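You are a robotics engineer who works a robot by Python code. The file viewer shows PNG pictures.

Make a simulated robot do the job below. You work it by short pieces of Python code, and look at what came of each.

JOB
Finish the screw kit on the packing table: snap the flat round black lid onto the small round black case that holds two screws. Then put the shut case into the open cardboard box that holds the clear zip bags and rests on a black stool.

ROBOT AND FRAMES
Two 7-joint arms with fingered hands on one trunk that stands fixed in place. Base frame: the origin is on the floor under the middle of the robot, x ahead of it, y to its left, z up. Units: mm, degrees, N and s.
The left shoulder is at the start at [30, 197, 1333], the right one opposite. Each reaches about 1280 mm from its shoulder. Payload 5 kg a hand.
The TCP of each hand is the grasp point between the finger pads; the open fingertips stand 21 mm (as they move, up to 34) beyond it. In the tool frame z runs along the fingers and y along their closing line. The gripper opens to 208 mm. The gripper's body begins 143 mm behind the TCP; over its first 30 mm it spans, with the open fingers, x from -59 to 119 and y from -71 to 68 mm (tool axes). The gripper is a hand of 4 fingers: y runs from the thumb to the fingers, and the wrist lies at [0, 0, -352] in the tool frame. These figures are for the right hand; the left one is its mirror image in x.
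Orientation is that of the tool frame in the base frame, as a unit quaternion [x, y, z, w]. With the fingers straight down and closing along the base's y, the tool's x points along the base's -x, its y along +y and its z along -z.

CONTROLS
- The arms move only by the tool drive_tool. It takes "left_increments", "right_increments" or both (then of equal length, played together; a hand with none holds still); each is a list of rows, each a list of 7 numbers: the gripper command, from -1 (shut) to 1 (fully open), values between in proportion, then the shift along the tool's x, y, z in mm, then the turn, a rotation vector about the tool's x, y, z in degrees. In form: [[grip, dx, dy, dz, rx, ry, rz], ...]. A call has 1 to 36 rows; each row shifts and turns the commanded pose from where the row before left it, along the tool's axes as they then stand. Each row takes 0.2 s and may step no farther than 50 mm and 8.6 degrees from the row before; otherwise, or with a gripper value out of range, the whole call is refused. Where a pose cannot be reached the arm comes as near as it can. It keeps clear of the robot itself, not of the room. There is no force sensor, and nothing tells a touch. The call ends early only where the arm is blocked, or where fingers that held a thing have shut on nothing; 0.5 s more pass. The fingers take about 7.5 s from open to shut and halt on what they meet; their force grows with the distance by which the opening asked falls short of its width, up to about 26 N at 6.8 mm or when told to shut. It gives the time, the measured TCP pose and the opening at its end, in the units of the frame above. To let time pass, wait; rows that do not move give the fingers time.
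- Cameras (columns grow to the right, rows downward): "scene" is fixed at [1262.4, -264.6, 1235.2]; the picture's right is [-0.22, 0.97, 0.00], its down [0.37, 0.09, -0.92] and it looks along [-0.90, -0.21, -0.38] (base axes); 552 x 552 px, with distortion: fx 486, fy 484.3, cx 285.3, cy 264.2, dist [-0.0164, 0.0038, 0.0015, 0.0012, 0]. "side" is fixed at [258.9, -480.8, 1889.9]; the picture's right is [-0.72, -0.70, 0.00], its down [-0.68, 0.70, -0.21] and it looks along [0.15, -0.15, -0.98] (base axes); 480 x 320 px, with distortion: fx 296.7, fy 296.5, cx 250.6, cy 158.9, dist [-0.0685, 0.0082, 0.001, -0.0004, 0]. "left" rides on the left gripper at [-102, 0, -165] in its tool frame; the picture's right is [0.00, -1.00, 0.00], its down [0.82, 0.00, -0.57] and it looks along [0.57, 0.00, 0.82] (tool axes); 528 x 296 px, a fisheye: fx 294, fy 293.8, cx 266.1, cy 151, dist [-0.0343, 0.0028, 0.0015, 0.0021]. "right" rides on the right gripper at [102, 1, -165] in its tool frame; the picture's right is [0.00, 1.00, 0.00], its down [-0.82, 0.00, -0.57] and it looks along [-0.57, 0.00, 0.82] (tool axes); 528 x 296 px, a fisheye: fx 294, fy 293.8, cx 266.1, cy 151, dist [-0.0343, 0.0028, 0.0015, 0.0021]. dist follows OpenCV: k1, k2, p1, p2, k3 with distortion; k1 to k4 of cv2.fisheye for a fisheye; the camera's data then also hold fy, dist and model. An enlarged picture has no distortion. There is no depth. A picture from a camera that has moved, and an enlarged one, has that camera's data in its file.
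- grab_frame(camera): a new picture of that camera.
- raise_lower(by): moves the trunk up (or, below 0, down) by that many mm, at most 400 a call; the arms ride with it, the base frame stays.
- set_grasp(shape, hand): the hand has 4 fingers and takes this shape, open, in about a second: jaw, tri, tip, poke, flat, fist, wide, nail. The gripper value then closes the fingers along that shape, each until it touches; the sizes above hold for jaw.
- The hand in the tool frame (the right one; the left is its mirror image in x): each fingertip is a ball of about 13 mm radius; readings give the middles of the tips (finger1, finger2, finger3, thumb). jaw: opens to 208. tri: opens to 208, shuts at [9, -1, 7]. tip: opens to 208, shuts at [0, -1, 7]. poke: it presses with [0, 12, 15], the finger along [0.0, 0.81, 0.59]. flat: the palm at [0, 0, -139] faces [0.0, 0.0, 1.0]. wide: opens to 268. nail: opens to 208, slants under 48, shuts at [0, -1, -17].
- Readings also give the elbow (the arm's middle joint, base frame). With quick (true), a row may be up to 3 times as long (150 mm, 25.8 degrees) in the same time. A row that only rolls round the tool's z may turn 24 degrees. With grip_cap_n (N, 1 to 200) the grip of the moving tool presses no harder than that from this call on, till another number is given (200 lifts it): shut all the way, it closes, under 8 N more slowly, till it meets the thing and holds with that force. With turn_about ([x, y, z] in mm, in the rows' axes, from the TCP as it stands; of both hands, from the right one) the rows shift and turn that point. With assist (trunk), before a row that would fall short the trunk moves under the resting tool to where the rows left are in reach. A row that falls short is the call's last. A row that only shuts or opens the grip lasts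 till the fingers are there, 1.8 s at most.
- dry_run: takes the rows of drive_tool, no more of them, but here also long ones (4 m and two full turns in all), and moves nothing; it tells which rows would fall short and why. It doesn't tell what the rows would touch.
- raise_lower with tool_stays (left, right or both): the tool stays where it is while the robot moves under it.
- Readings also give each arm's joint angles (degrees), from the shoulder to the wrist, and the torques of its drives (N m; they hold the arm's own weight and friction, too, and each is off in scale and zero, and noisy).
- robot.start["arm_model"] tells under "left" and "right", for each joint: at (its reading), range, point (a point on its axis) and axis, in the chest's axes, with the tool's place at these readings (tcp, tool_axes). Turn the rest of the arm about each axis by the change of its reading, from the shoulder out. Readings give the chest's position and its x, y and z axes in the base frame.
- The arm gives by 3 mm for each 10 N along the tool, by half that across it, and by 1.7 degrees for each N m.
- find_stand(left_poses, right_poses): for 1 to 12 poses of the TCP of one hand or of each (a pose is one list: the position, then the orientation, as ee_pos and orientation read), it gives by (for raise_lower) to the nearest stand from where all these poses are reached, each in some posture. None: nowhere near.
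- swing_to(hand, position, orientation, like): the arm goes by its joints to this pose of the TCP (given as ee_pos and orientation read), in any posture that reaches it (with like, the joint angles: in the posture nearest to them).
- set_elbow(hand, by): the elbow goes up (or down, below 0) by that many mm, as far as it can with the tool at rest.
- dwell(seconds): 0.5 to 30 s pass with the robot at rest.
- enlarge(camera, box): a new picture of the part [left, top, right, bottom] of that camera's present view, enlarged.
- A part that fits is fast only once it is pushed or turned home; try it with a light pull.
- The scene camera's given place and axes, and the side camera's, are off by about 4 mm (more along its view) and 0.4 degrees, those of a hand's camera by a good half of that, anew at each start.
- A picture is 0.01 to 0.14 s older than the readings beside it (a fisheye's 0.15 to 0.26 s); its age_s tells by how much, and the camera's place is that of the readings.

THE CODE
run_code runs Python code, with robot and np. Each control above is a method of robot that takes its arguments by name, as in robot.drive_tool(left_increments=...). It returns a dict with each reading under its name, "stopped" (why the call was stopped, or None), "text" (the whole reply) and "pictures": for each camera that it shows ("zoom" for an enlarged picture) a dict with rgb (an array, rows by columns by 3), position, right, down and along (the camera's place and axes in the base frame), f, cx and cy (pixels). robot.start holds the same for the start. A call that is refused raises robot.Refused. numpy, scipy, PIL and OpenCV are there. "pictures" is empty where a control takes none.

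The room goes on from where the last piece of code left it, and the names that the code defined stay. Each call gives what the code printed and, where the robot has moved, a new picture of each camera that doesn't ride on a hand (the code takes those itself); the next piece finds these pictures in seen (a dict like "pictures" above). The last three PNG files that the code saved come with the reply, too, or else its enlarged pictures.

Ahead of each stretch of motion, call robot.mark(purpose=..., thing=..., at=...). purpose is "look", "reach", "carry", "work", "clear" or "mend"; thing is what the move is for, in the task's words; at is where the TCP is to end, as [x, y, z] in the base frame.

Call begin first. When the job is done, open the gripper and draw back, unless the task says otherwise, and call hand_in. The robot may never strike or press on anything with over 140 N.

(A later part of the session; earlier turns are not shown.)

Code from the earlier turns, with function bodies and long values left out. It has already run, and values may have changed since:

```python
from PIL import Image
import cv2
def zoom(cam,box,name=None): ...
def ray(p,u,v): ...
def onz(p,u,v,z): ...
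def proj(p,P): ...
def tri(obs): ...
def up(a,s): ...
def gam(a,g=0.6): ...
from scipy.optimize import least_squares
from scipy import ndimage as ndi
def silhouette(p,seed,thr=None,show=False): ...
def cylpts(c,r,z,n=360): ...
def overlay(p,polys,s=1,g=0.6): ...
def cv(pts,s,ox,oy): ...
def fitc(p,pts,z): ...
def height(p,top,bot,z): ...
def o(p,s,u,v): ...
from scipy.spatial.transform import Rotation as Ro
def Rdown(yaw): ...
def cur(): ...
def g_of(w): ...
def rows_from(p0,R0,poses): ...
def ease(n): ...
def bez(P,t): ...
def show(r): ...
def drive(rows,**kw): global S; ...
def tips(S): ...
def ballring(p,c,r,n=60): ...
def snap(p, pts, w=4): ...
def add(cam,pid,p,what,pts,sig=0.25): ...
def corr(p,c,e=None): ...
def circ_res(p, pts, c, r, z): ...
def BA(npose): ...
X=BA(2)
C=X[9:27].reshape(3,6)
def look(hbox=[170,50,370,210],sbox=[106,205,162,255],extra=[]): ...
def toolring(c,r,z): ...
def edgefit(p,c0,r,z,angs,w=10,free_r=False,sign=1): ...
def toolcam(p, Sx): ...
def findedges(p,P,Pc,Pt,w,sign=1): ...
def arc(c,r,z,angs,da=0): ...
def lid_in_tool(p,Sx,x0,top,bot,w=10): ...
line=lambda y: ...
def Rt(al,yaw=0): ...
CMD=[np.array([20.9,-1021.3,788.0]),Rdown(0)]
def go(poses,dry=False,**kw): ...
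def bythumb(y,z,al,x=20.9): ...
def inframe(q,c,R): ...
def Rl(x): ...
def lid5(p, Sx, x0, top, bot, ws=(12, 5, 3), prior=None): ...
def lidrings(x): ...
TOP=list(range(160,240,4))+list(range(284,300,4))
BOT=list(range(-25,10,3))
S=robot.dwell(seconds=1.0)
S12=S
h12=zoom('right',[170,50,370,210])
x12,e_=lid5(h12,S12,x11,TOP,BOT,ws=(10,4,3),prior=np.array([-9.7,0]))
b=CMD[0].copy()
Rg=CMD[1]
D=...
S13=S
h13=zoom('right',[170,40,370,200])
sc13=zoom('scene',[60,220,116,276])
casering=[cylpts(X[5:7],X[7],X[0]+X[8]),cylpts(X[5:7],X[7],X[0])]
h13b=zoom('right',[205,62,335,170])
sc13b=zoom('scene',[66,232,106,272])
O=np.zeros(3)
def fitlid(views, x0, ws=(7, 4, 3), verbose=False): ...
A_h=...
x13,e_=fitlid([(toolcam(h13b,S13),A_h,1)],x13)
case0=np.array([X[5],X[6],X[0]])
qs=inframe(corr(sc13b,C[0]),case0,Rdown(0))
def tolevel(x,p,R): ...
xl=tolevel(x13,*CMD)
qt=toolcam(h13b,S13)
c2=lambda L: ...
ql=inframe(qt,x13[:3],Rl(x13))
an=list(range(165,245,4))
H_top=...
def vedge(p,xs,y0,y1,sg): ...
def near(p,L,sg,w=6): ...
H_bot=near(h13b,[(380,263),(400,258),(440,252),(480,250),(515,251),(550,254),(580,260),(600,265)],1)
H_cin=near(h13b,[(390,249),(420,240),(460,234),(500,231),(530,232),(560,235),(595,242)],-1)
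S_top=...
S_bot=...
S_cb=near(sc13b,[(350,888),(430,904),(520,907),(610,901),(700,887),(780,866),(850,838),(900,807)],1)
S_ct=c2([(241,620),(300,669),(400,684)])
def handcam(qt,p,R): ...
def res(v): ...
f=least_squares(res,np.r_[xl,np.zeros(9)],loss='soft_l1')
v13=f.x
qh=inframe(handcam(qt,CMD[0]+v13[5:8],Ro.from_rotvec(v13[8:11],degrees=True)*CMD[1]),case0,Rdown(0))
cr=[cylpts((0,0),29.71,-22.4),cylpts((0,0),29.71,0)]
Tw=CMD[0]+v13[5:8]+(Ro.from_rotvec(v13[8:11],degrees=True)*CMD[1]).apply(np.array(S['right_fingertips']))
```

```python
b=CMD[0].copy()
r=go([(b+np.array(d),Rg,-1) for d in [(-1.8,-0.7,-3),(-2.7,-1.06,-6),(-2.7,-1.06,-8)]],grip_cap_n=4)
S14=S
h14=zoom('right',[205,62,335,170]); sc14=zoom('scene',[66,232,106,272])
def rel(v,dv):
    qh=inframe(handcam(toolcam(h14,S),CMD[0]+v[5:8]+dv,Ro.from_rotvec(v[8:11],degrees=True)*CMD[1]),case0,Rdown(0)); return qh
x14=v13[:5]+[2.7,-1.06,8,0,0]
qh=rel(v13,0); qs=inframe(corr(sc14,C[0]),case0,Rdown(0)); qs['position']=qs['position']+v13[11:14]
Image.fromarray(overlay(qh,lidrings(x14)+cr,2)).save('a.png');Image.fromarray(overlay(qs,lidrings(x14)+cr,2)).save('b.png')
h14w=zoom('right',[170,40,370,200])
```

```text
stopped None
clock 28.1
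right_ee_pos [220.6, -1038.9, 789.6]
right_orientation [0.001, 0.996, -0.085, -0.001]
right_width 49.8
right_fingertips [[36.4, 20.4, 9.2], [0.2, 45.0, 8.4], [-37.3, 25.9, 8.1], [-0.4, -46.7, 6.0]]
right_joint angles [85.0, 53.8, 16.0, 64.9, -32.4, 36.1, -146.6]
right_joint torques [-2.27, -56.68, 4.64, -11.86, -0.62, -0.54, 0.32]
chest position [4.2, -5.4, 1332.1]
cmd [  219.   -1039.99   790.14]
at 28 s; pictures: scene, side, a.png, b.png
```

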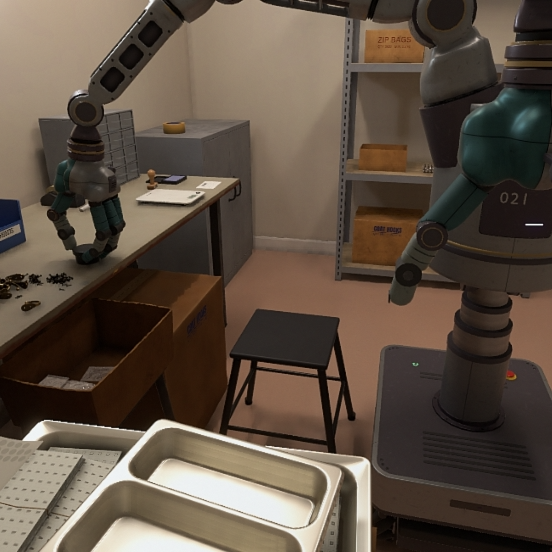

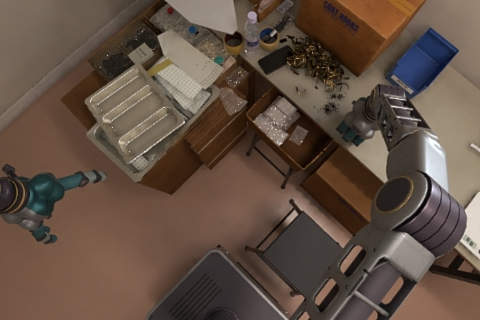

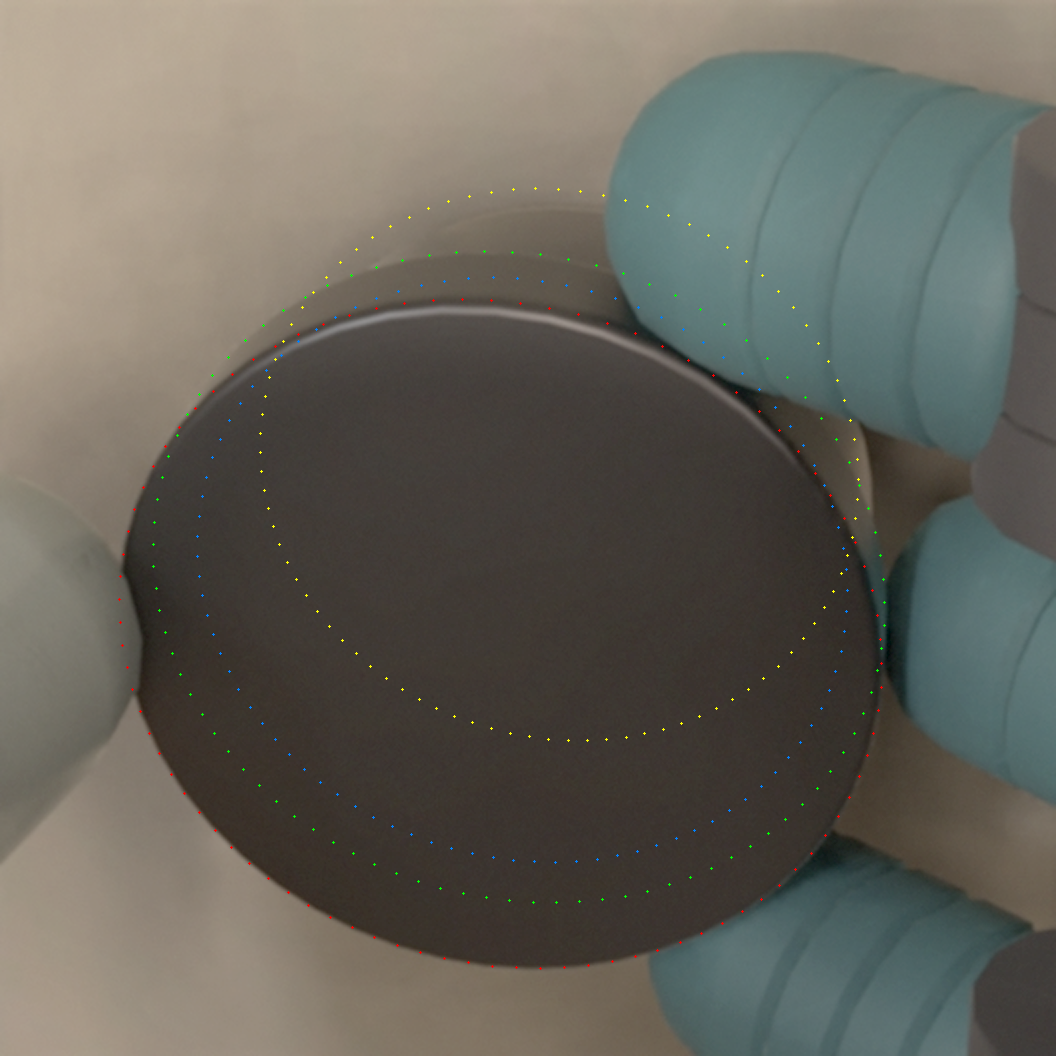

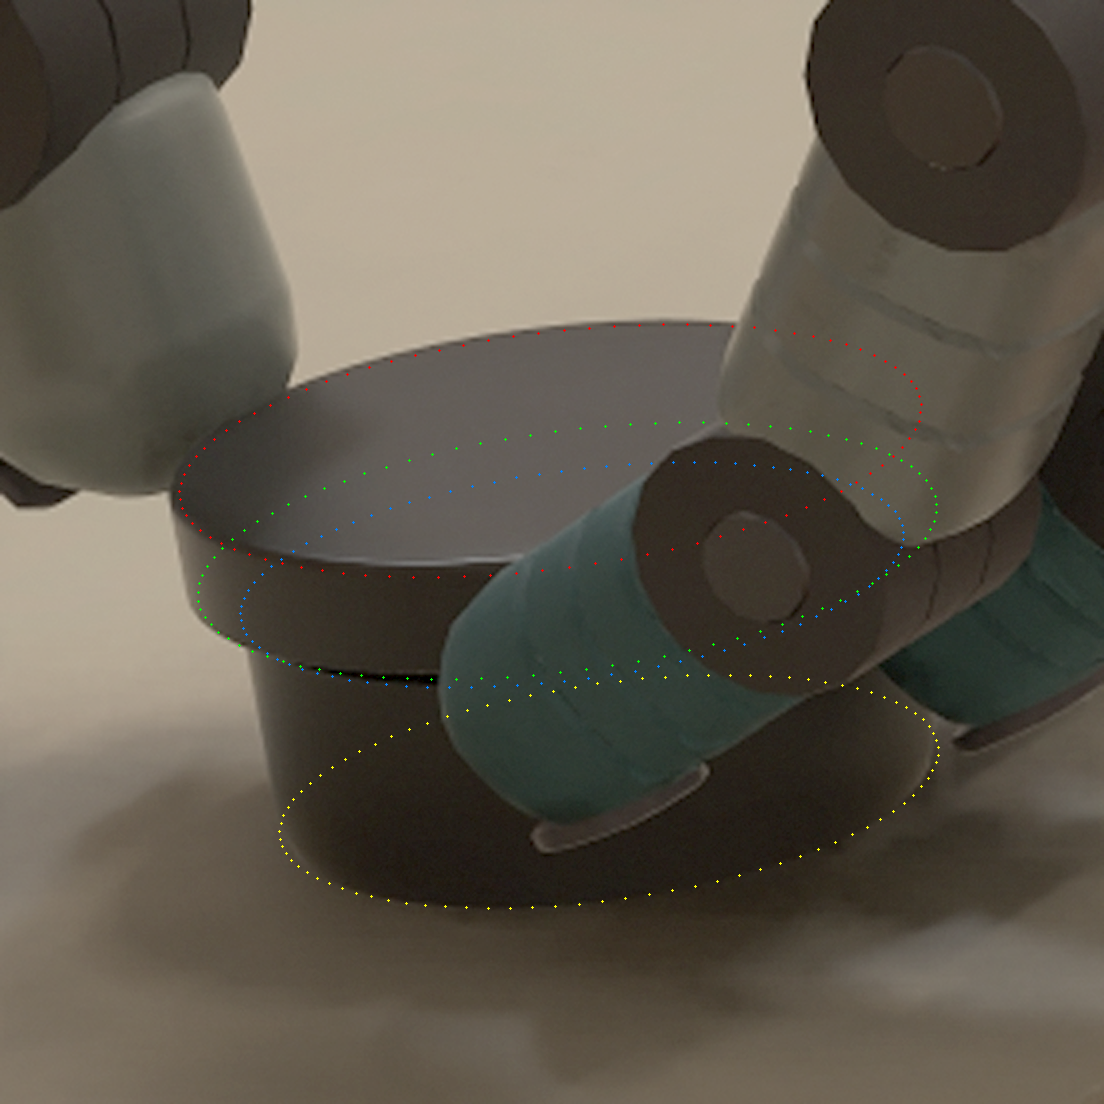

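```python
def shift(a,b,box,rng=60):
    x0,y0,x1,y1=box; A=a['rgb'].astype(np.float32).mean(2); B=b['rgb'].astype(np.float32).mean(2)
    m=cv2.matchTemplate(B,A[y0:y1,x0:x1],cv2.TM_CCOEFF_NORMED); j,i=np.unravel_index(m.argmax(),m.shape)
    sub=lambda l,c,r:0.5*(l-r)/(l-2*c+r)
    return np.array([(x0+x1-1)/2,(y0+y1-1)/2]),np.array([i+sub(*m[j,i-1:i+2])-x0,j+sub(*m[j-1:j+2,i])-y0]),m.max()
M=[shift(h13,h14w,bx) for bx in ([240,430,280,454],[178,450,216,478],[86,453,122,474],[48,450,70,480],[314,470,352,488])]
for c,d,sc_ in M: print(c,d,sc_)
Ms=[shift(sc13b,sc14,bx) for bx in ([65,140,220,260],[300,170,420,300])]
for c,d,sc_ in Ms: print(c,d,sc_)
Ra=Ro.from_rotvec(v13[8:11],degrees=True)*CMD[1]; pa=b+v13[5:8]
def res(v):
    out=[]; qa=handcam(toolcam(h13,S),pa,Ra); qb=handcam(toolcam(h14w,S),pa+v[:3],Ro.from_rotvec(v[3:],degrees=True)*Ra)
    for c,d,_ in M: out+=list((proj(qb,onz(qa,*c,753))-c-d)/0.4)
    s1=corr(sc13b,C[0])
    for (c,d,_),z in zip(Ms,(794,805)): out+=list((proj(s1,onz(s1,*c,z)+v[:3])-c-d)/0.7)
    return np.r_[out,v[3:]/0.15]
f=least_squares(res,np.r_[-2.7,-1,-8,0,0,0],loss='soft_l1'); print(f.x,f.cost)
off=np.array([2.7,1.06,32.93])+f.x[:3]; print('lid bottom centre rel. case',off)
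```

```text
[259.5 441.5] [ 2.8  19.87] 0.9921354
[196.5 463.5] [ 1.73 19.33] 0.9917544
[103.5 463. ] [ 0.66 18.71] 0.9869114
[ 58.5 464.5] [ 0.02 18.51] 0.9907527
[332.5 478.5] [ 3.91 19.93] 0.9897029
[142.  199.5] [ 7.32 31.75] 0.9923192
[359.5 234.5] [ 5.94 32.77] 0.9943113
[-3.21 -2.32 -7.76 -0.03 -0.07 -0.08] 1.330128225341689
lid bottom centre rel. case [-0.51 -1.26 25.17]
at 28 s; pictures: none, as the robot has not moved
```

```python
b2=CMD[0].copy()
r=go([(b2+np.array(d),Rg,-1) for d in [(0.6,1.5,-1),(0.6,1.5,-3),(0.6,1.5,-5.2),(0.6,1.5,-7.2)]],grip_cap_n=4)
S15=S
h15=zoom('right',[205,62,335,170]); sc15=zoom('scene',[66,232,106,272]); h15w=zoom('right',[170,40,370,200])
x15=np.r_[0,0,-28.3,0.5,0.5]
Image.fromarray(overlay(qh|{'rgb':h15['rgb']},lidrings(x14),2)).save('a.png');Image.fromarray(overlay(qs|{'rgb':sc15['rgb']},lidrings(x15)+cr,2)).save('b.png')
```

```text
stopped None
clock 29.5
right_ee_pos [220.7, -1039.0, 782.2]
right_orientation [0.001, 0.996, -0.085, -0.001]
right_width 49.2
right_fingertips [[37.0, 20.6, 8.5], [0.2, 45.0, 8.4], [-37.3, 25.9, 8.1], [-0.4, -46.7, 6.0]]
right_joint angles [84.9, 54.5, 15.9, 64.5, -32.5, 35.8, -146.5]
right_joint torques [-3.55, -57.51, 4.39, -11.4, -0.76, -0.68, 0.42]
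chest position [4.2, -5.5, 1332.0]
cmd [  219.6  -1038.49   782.94]
at 30 s; pictures: scene, side, a.png, b.png
```

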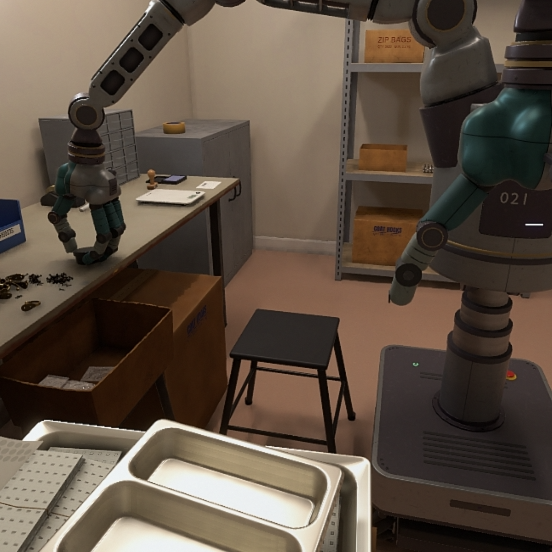

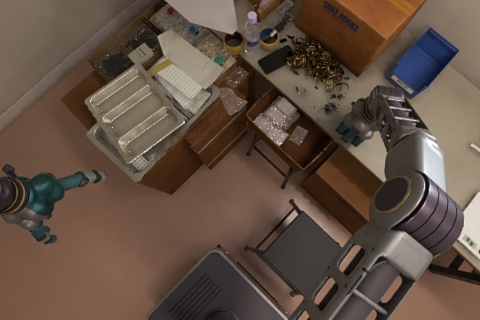

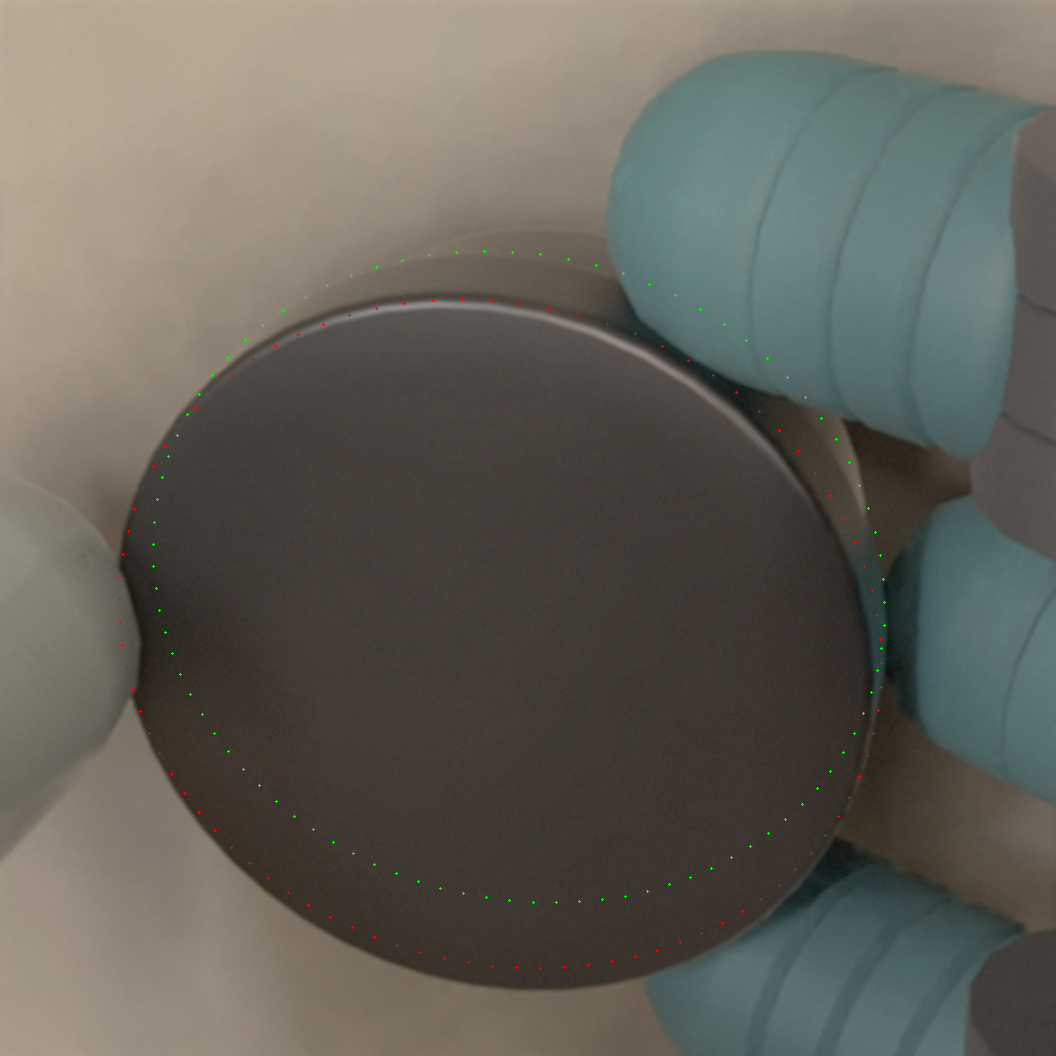

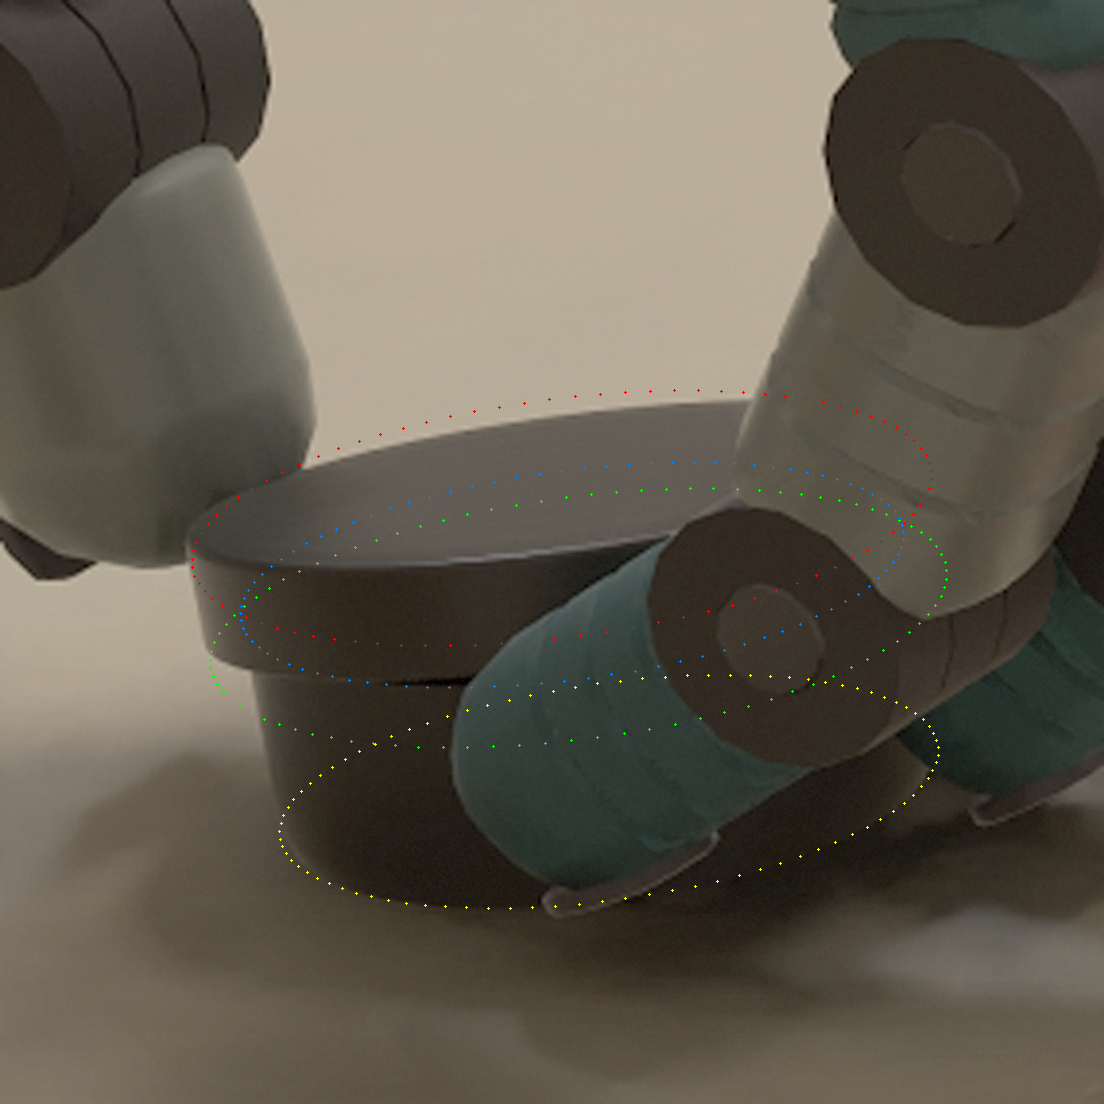

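```python
def joint(hp,sp,H_top,H_bot,H_cb,S_top,S_bot,S_cb,x0,dv0,case_free=0.05,dvs=0.7):
    qt=toolcam(hp,S); qs=inframe(corr(sp,C[0]),case0,Rdown(0)); qs['position']=qs['position']+v13[11:14]
    def cams(v): return inframe(handcam(qt,CMD[0]+v[5:8],Ro.from_rotvec(v[8:11],degrees=True)*CMD[1]),case0,Rdown(0))
    def res(v):
        x=v[:5]; qh=cams(v); a=inframe(qh,x[:3],Rl(x)); b=inframe(qs,x[:3],Rl(x)); out=[]
        for q,pts,c,r,z,s in ((a,H_top,O[:2],33.04,0,.1),(a,H_bot,O[:2],33.04,10.3,.2),(qh,H_cb,v[11:13],29.2,0,.3),(b,S_top,O[:2],33.04,0,.2),(b,S_bot,O[:2],33.04,10.3,.2),(qs,S_cb,v[11:13],29.71,0,.2)):
            if len(pts): out+=list(circ_res(q,np.array(pts),c,r,z)/s)
        return np.r_[out,(v[5:8]-dv0)/dvs,(v[8:11]-v13[8:11])/.2,v[11:13]/case_free]
    f=least_squares(res,np.r_[x0,dv0,v13[8:11],0,0],loss='soft_l1'); v=f.x; print(v,f.cost)
    crr=[cylpts(v[11:13],29.71,-22.4),cylpts(v[11:13],29.71,0)]
    Image.fromarray(overlay(cams(v),lidrings(v)+crr,2)).save('a.png');Image.fromarray(overlay(qs,lidrings(v)+crr,2)).save('b.png')
    return v
def handshift(hb,boxes=([240,430,280,454],[178,450,216,478],[86,453,122,474],[48,450,70,480],[314,470,352,488])):
    M=[shift(h13,hb,bx) for bx in boxes]
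    def res(v):
        out=[]; qa=handcam(toolcam(h13,S),pa,Ra); qb=handcam(toolcam(hb,S),CMD[0]+v[:3],Ro.from_rotvec(v[3:]+v13[8:11],degrees=True)*CMD[1])
        for c,d,_ in M: out+=list((proj(qb,onz(qa,*c,753))-c-d)/0.4)
        return np.r_[out,v[3:]/0.1,(v[2]-v13[7])/0.5]
    return least_squares(res,np.r_[v13[5:8],0,0,0],loss='soft_l1').x
dv=handshift(h15w); print('hand offset',dv,'moved',CMD[0]+dv[:3]-pa)
v15=joint(h15,sc15,c2([(119,555),(140,480),(190,398),(450,293),(135,710),(180,800),(260,890),(400,967),(540,990),(640,979),(790,900),(862,745),(872,660)]),c2([(450,253),(520,253),(590,264)]),c2([(460,236),(540,227),(600,232),(866,500)]),
  c2([(186,540),(320,464),(450,434),(600,410),(740,400),(260,569),(400,569),(550,556),(650,540)]),c2([(225,666),(300,677),(400,680),(460,678)]),c2([(350,888),(430,904),(520,907),(850,838),(900,807)]),[0,0,-31,-4,-6],dv[:3],case_free=1)
B=v15[:3]+Rl(v15).apply(arc(O,33.04,10.3,range(0,360,30)))
for a,p in zip(range(0,360,30),B): print(a,np.hypot(*(p[:2]-v15[11:13])).round(1),(-p[2]-22.4).round(1))
zz=zoom('scene',[71,248,89,262]); Image.fromarray(gam(up(zz['rgb'],1.8),0.45)).save('c.png')
```

```text
hand offset [ 1.23 -0.46  2.64 -0.05 -0.05  0.  ] moved [ -3.22  -1.84 -13.19]
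[  1.82  -1.59 -30.54  -4.87  -5.81   0.19  -0.55   1.77   0.28  -0.79
  -0.02   0.22   0.69] 29.568760810021704
0 33.5 -5.4
30 32.8 -3.6
60 32.1 -1.3
90 31.5 0.7
120 31.3 2.0
150 31.6 2.2
180 32.4 1.3
210 33.3 -0.6
240 34.0 -2.8
270 34.3 -4.9
300 34.3 -6.2
330 34.0 -6.4
at 30 s; pictures: a.png, b.png, c.png
```

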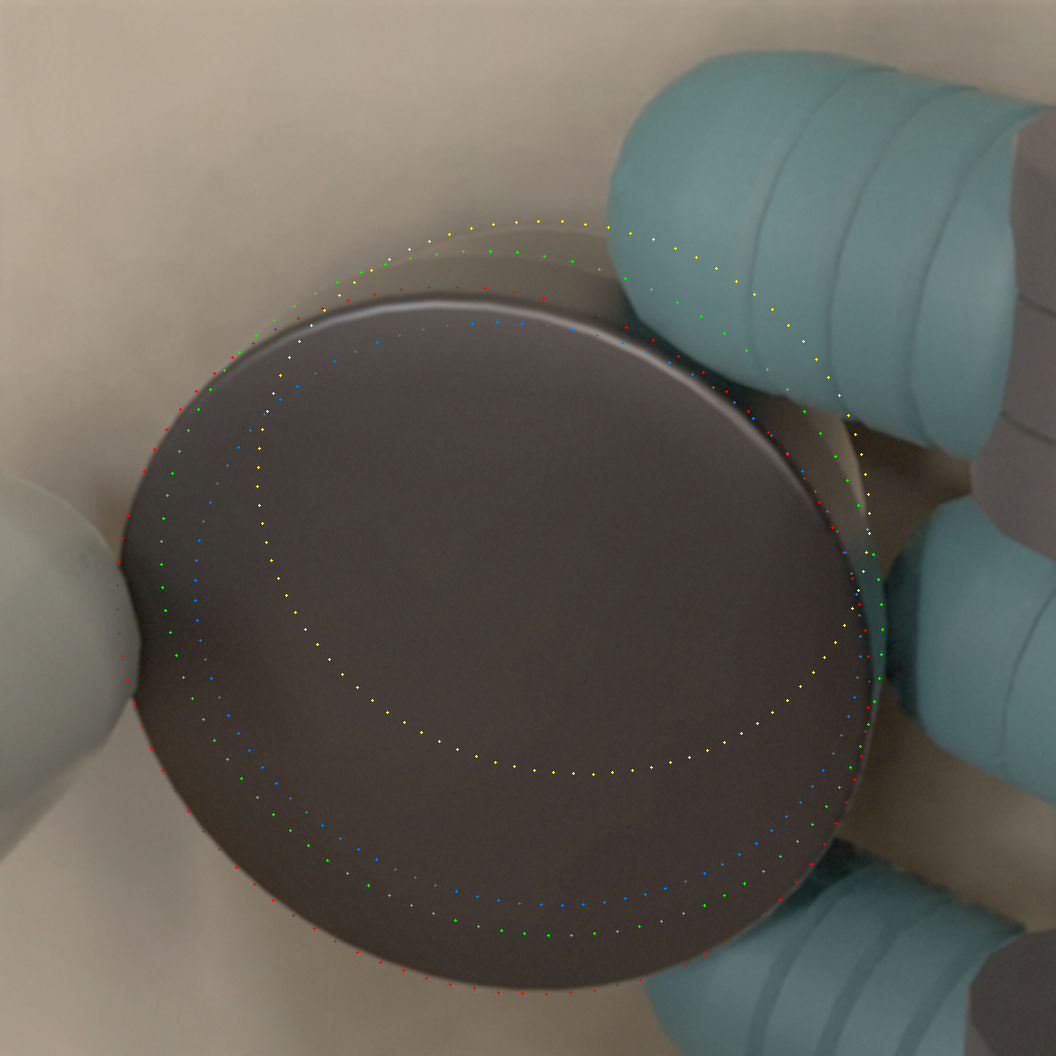

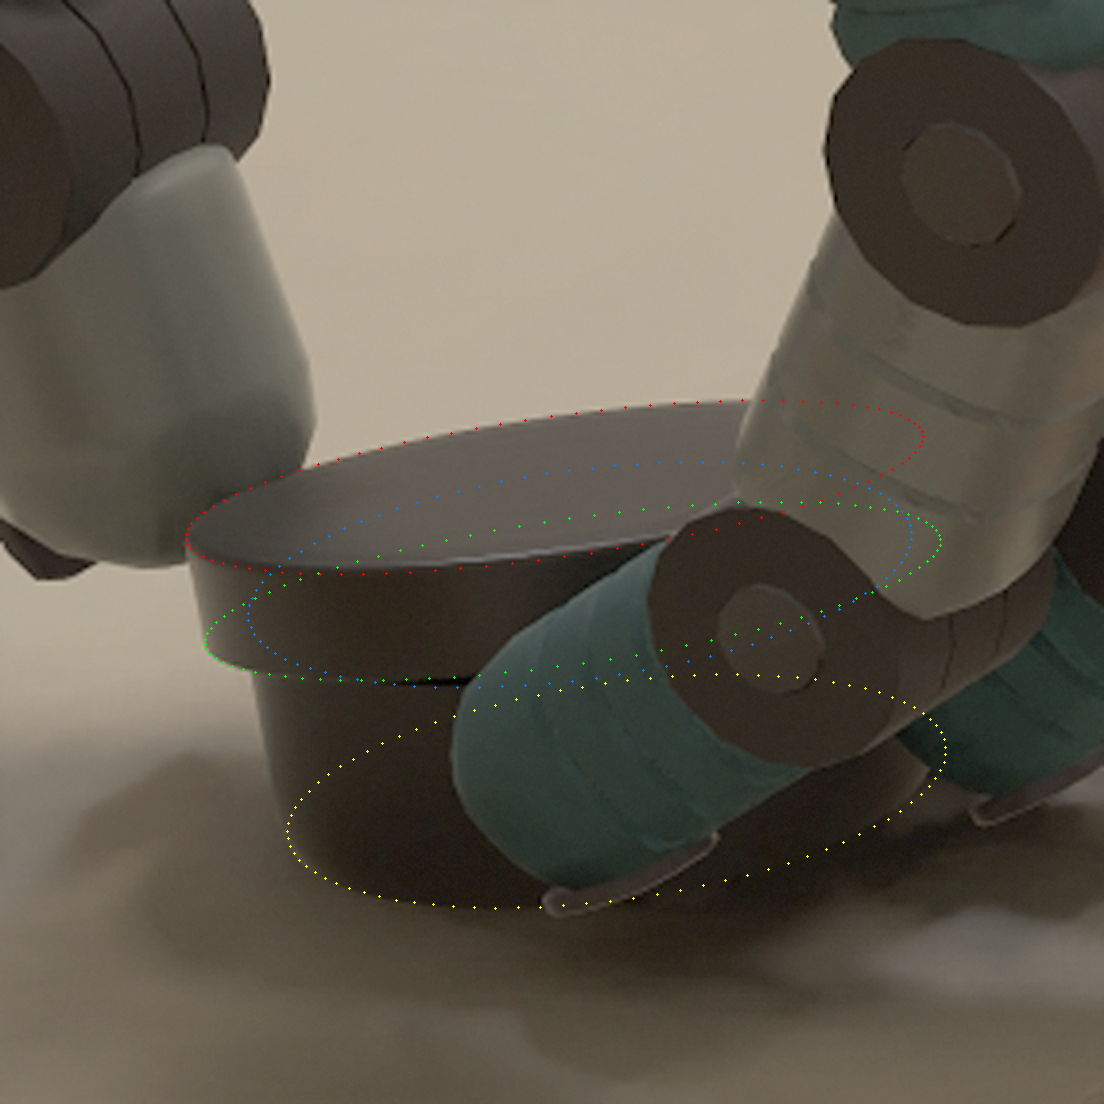

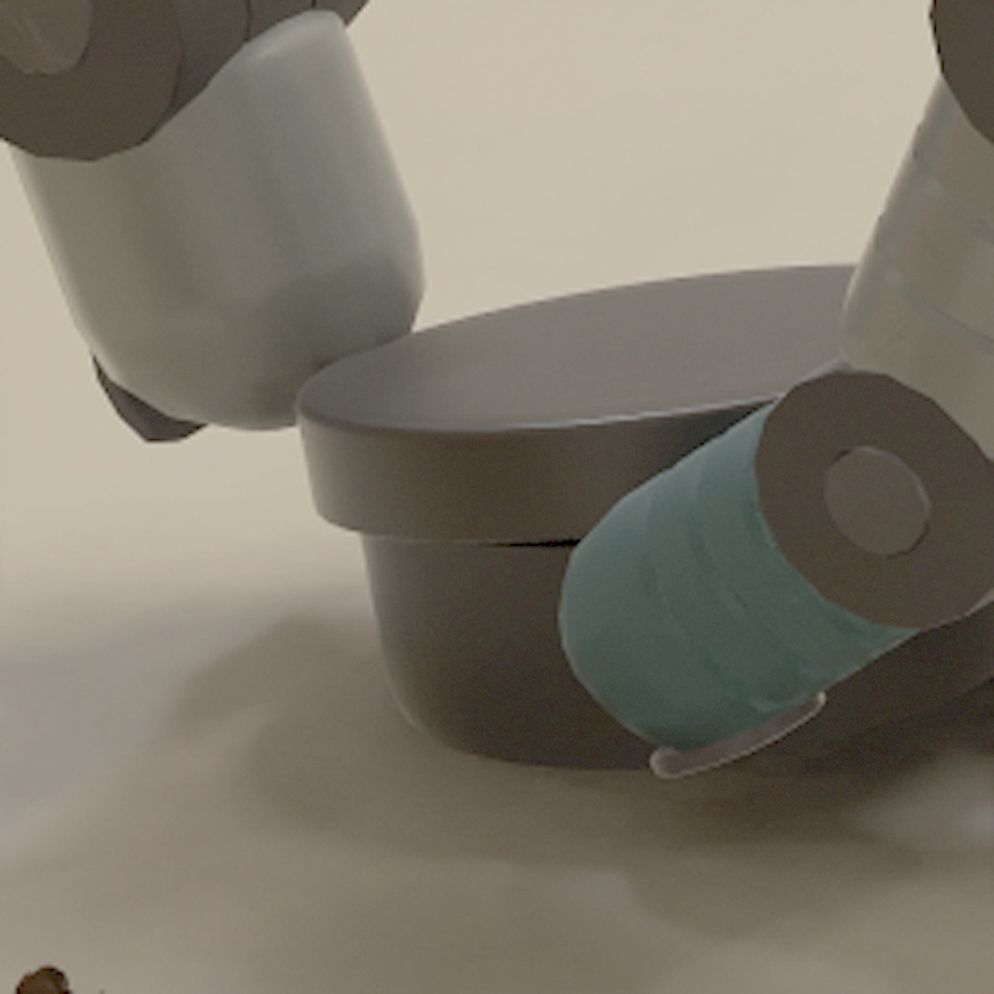

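```python
b3=CMD[0].copy()
robot.mark(purpose='work',thing='flat round black lid',at=[float(v) for v in b3+[1.3,2.8,0.8]])
r=go([(b3+np.array(d),Rg,-1) for d in [(0.6,1.3,0.9),(1.3,2.8,0.9)]],grip_cap_n=4)
S16=S
h16=zoom('right',[205,62,335,170]); sc16=zoom('scene',[66,232,106,272]); h16w=zoom('right',[170,40,370,200])
Image.fromarray(gam(up(h16['rgb'],2))).save('a.png');Image.fromarray(overlay(qs|{'rgb':sc16['rgb']},lidrings(v15)+cr,2)).save('b.png')
print(handshift(h16w))
```

```text
stopped None
clock 30.2
right_ee_pos [222.3, -1036.7, 782.9]
right_orientation [0.001, 0.996, -0.086, -0.001]
right_width 49.2
right_fingertips [[37.0, 20.6, 8.5], [0.2, 45.0, 8.4], [-37.3, 25.9, 8.1], [-0.4, -46.7, 6.0]]
right_joint angles [84.7, 54.0, 15.6, 65.4, -32.7, 35.3, -145.9]
right_joint torques [-2.12, -57.09, 4.91, -11.95, -0.65, -0.62, 0.43]
chest position [4.3, -5.4, 1332.1]
cmd [  220.9  -1035.69   783.84]
[ 0.67 -1.07  0.94 -0.06 -0.03  0.02]
at 30 s; pictures: scene, side, a.png, b.png
```

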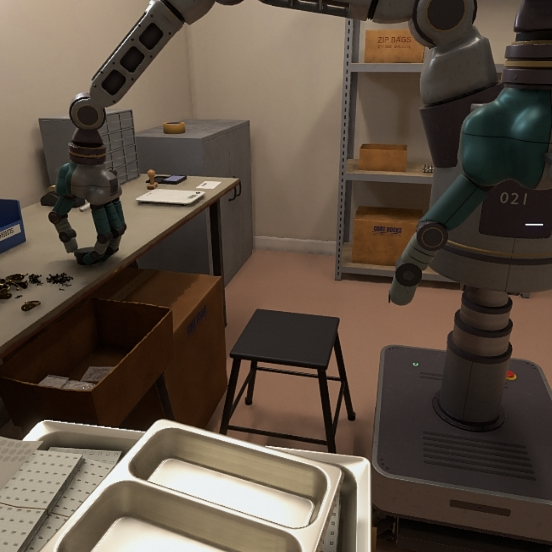

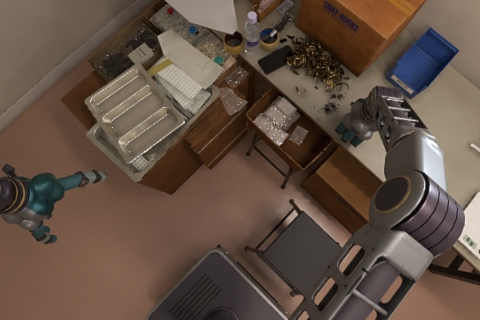

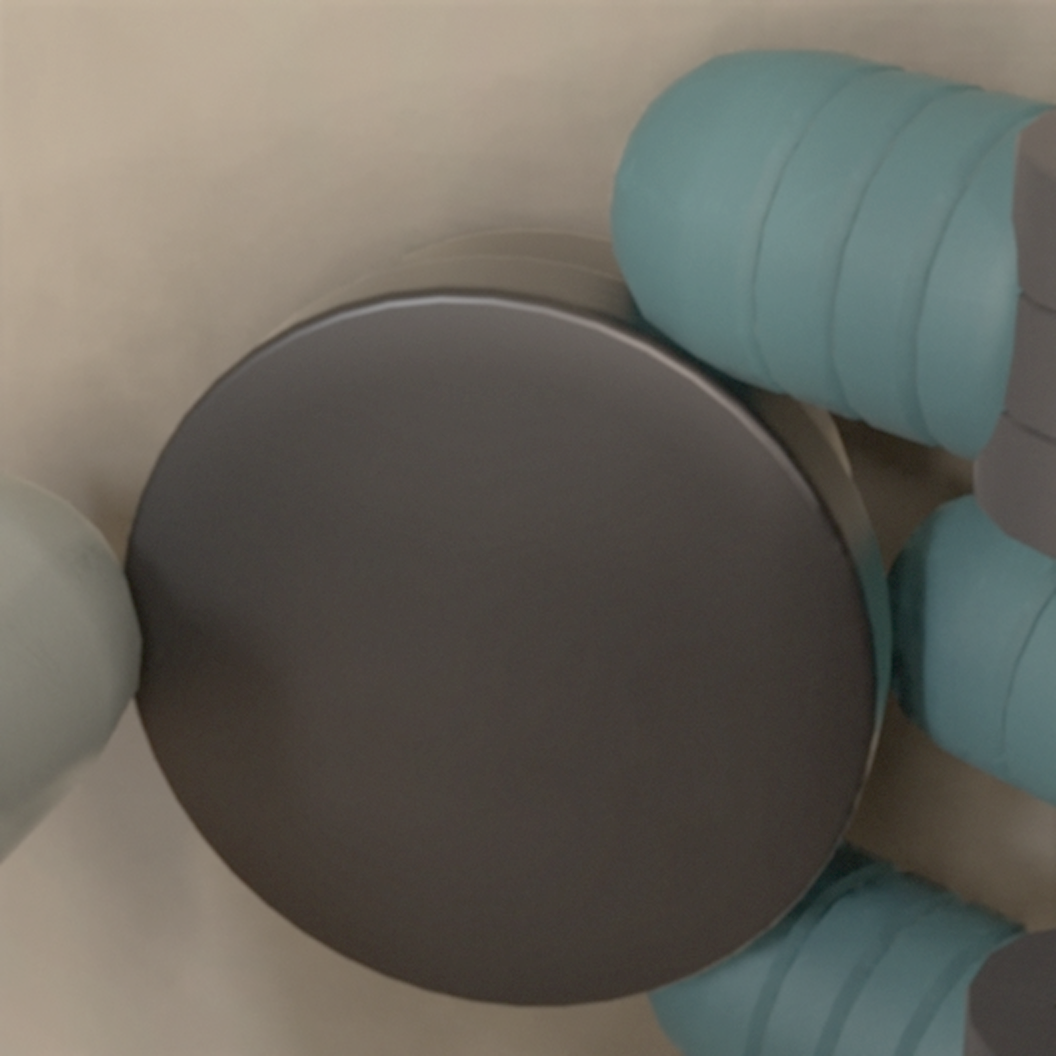

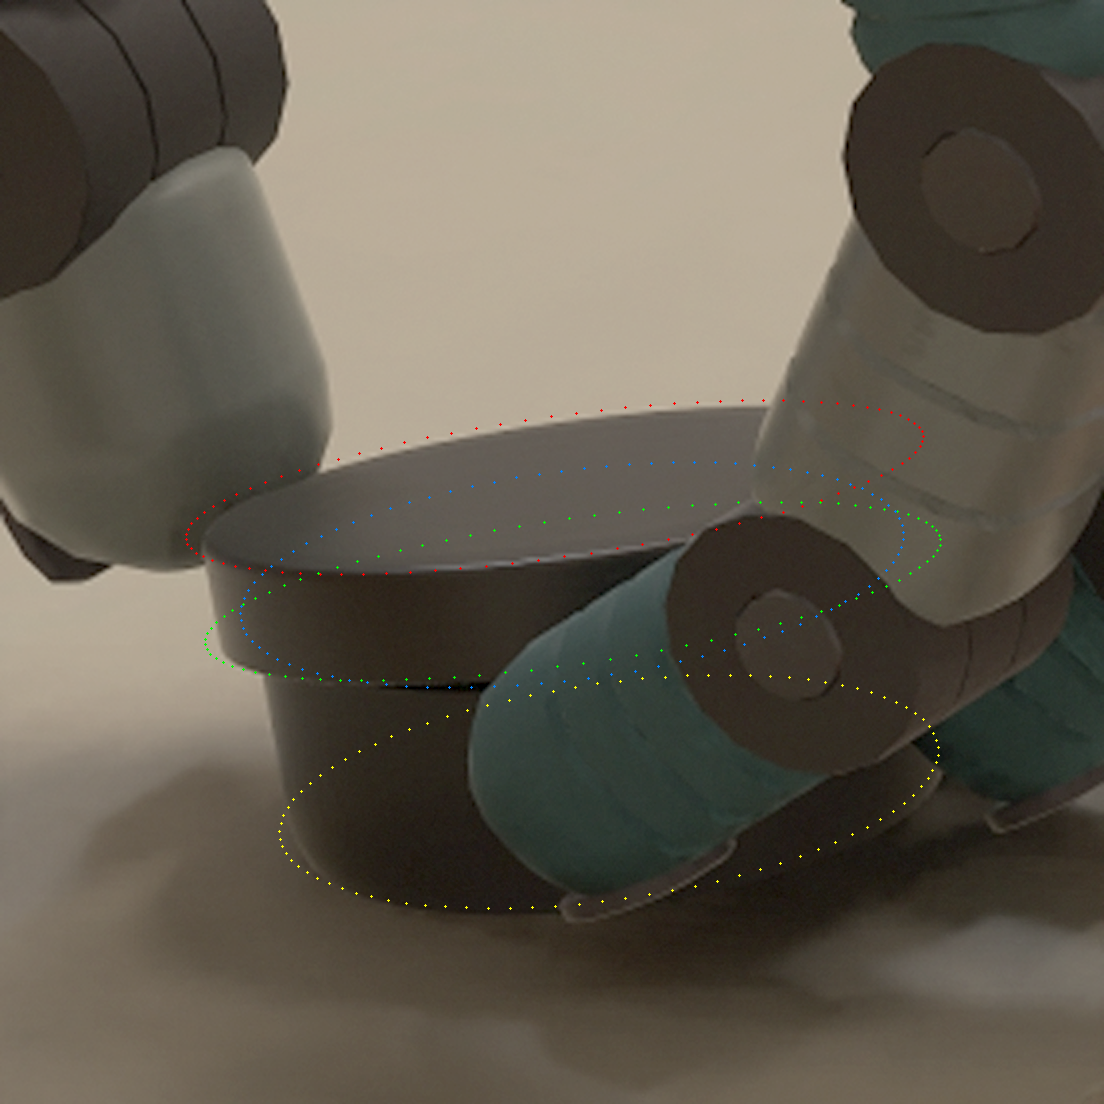

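```python
h16=zoom('right',[205,62,335,170]); sc16=zoom('scene',[66,232,106,272]); h16w=zoom('right',[170,40,370,200])
dv=handshift(h16w); print(dv)
print(shift(sc13b,sc16,[300,170,420,300]),shift(sc13b,sc15,[300,170,420,300]))
v16=joint(h16,sc16,c2([(125,560),(146,482),(195,400),(450,287),(140,715),(185,805),(262,897),(400,980),(540,1006),(640,995),(790,912),(862,765),(875,680)]),c2([(450,257),(520,257),(590,269)]),c2([(450,237),(530,228),(600,236),(848,465)]),
  c2([(203,543),(335,468),(450,440),(600,417),(760,405),(280,572),(400,575),(550,564),(670,545)]),c2([(240,668),(320,682),(400,685),(470,684)]),np.vstack([near(sc16,[(370,893),(440,907),(520,911),(850,850),(900,820)],1,10),c2([(291,815),(939,785)])]),v15[:5],dv[:3],case_free=3)
B=v16[:3]+Rl(v16).apply(arc(O,33.04,10.3,range(0,360,30)))
print('bottom centre rel case',(v16[:3]+Rl(v16).apply([0,0,10.3]))-np.r_[v16[11:13],0])
for a,p in zip(range(0,360,30),B): print(a,np.hypot(*(p[:2]-v16[11:13])).round(1),(-p[2]-22.4).round(1))
Tw=CMD[0]+v16[5:8]+(Ro.from_rotvec(v16[8:11],degrees=True)*CMD[1]).apply(np.array(S['right_fingertips']))-case0-Rdown(0).apply(np.r_[v16[11:13],0]); print(Tw,np.hypot(Tw[:,0],Tw[:,1]))
```

```text
[ 0.67 -1.07  0.94 -0.06 -0.03  0.02]
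(array([359.5, 234.5]), array([22.83, 71.84]), np.float32(0.9580286)) (array([359.5, 234.5]), array([13.86, 68.58]), np.float32(0.954742))
[  0.07   1.59 -31.05  -5.13  -5.89   0.86  -0.75   0.17  -0.44   0.5
  -0.03  -1.21   1.95] 19.416242017433852
bottom centre rel case [  0.22   0.56 -20.84]
0 33.1 -4.9
30 33.5 -3.0
60 33.6 -0.7
90 33.5 1.4
120 33.1 2.7
150 32.8 2.8
180 32.6 1.8
210 32.5 -0.1
240 32.4 -2.4
270 32.3 -4.5
300 32.4 -5.8
330 32.7 -6.0
[[-38.7   19.86  21.11]
 [ -1.92  43.87  16.6 ]
 [ 35.6   25.1   19.93]
 [ -1.21 -45.97  35.09]] [43.5  43.91 43.56 45.99]
at 30 s; pictures: a.png, b.png
```

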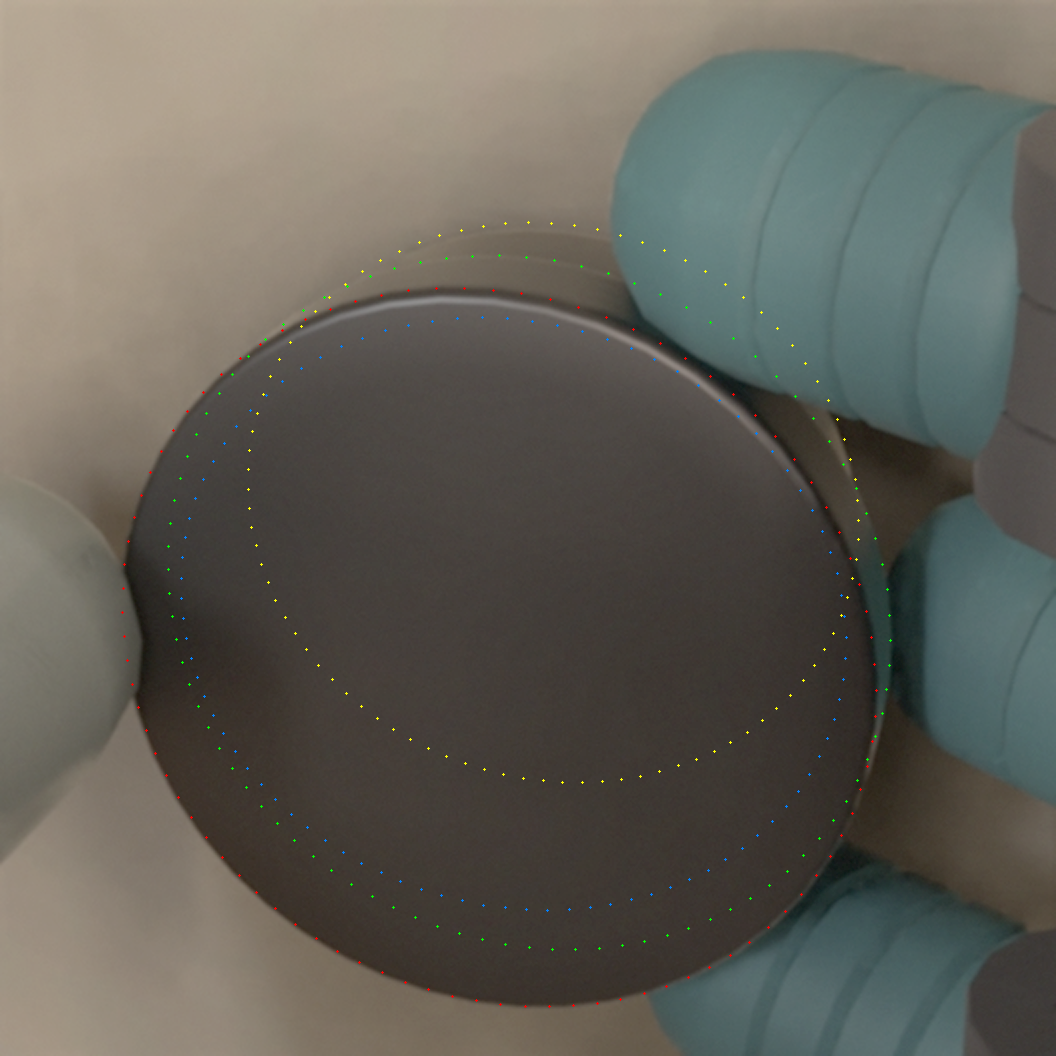

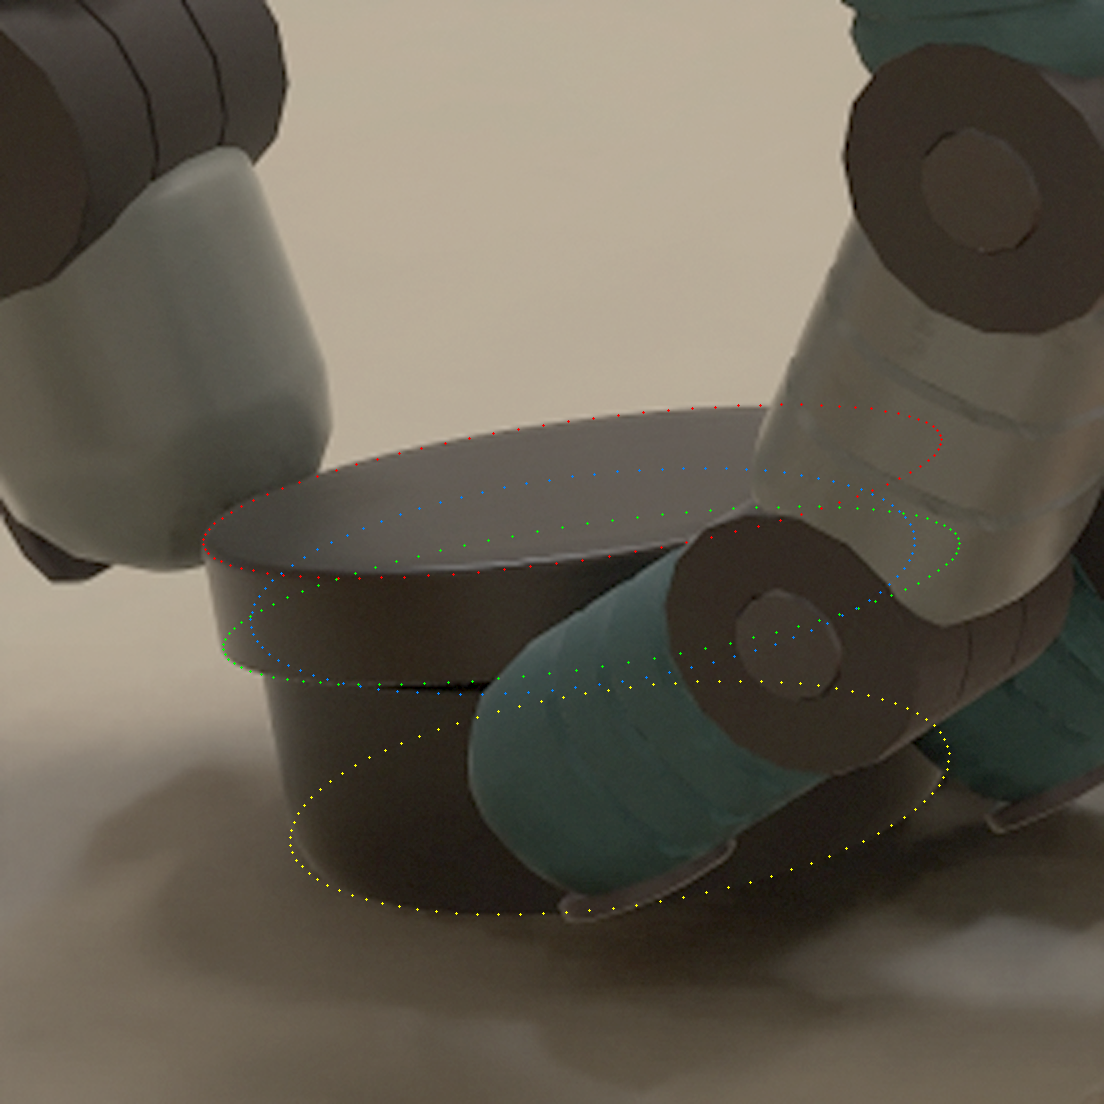

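```python
G76=g_of(76); b4=CMD[0].copy(); tgt=np.array([222.5,-1037.3,791.5])
robot.mark(purpose='work',thing='flat round black lid',at=[float(v) for v in tgt])
poses=[(b4,Rg,G76)]*5+[(b4+(tgt-b4)*t,Rt(9.7*(1-t)),G76) for t in ease(6)]
r=go(poses,grip_cap_n=10)
S17=S
h17=zoom('right',[205,62,335,170]); sc17=zoom('scene',[66,232,106,272]); h17w=zoom('right',[170,40,370,200])
Image.fromarray(gam(up(h17w['rgb'],2))).save('a.png');Image.fromarray(overlay(qs|{'rgb':sc17['rgb']},[cylpts(v16[11:13],29.71,-22.4),cylpts(v16[11:13],29.71,0)],2)).save('b.png')
```

```text
stopped None
clock 34.0
right_ee_pos [223.8, -1036.7, 791.6]
right_orientation [0.0, 1.0, 0.001, 0.001]
right_width 76.2
right_fingertips [[36.8, 50.3, 8.0], [-0.2, 50.9, 8.2], [-37.4, 51.3, 7.8], [-0.5, -54.3, 5.7]]
right_joint angles [85.6, 61.0, 21.2, 47.7, -27.5, 55.1, -155.8]
right_joint torques [-2.96, -58.63, 5.0, -11.43, -0.36, 0.06, 0.44]
chest position [4.1, -5.3, 1332.1]
cmd [  222.5 -1037.3   791.5]
at 34 s; pictures: scene, side, a.png, b.png
```

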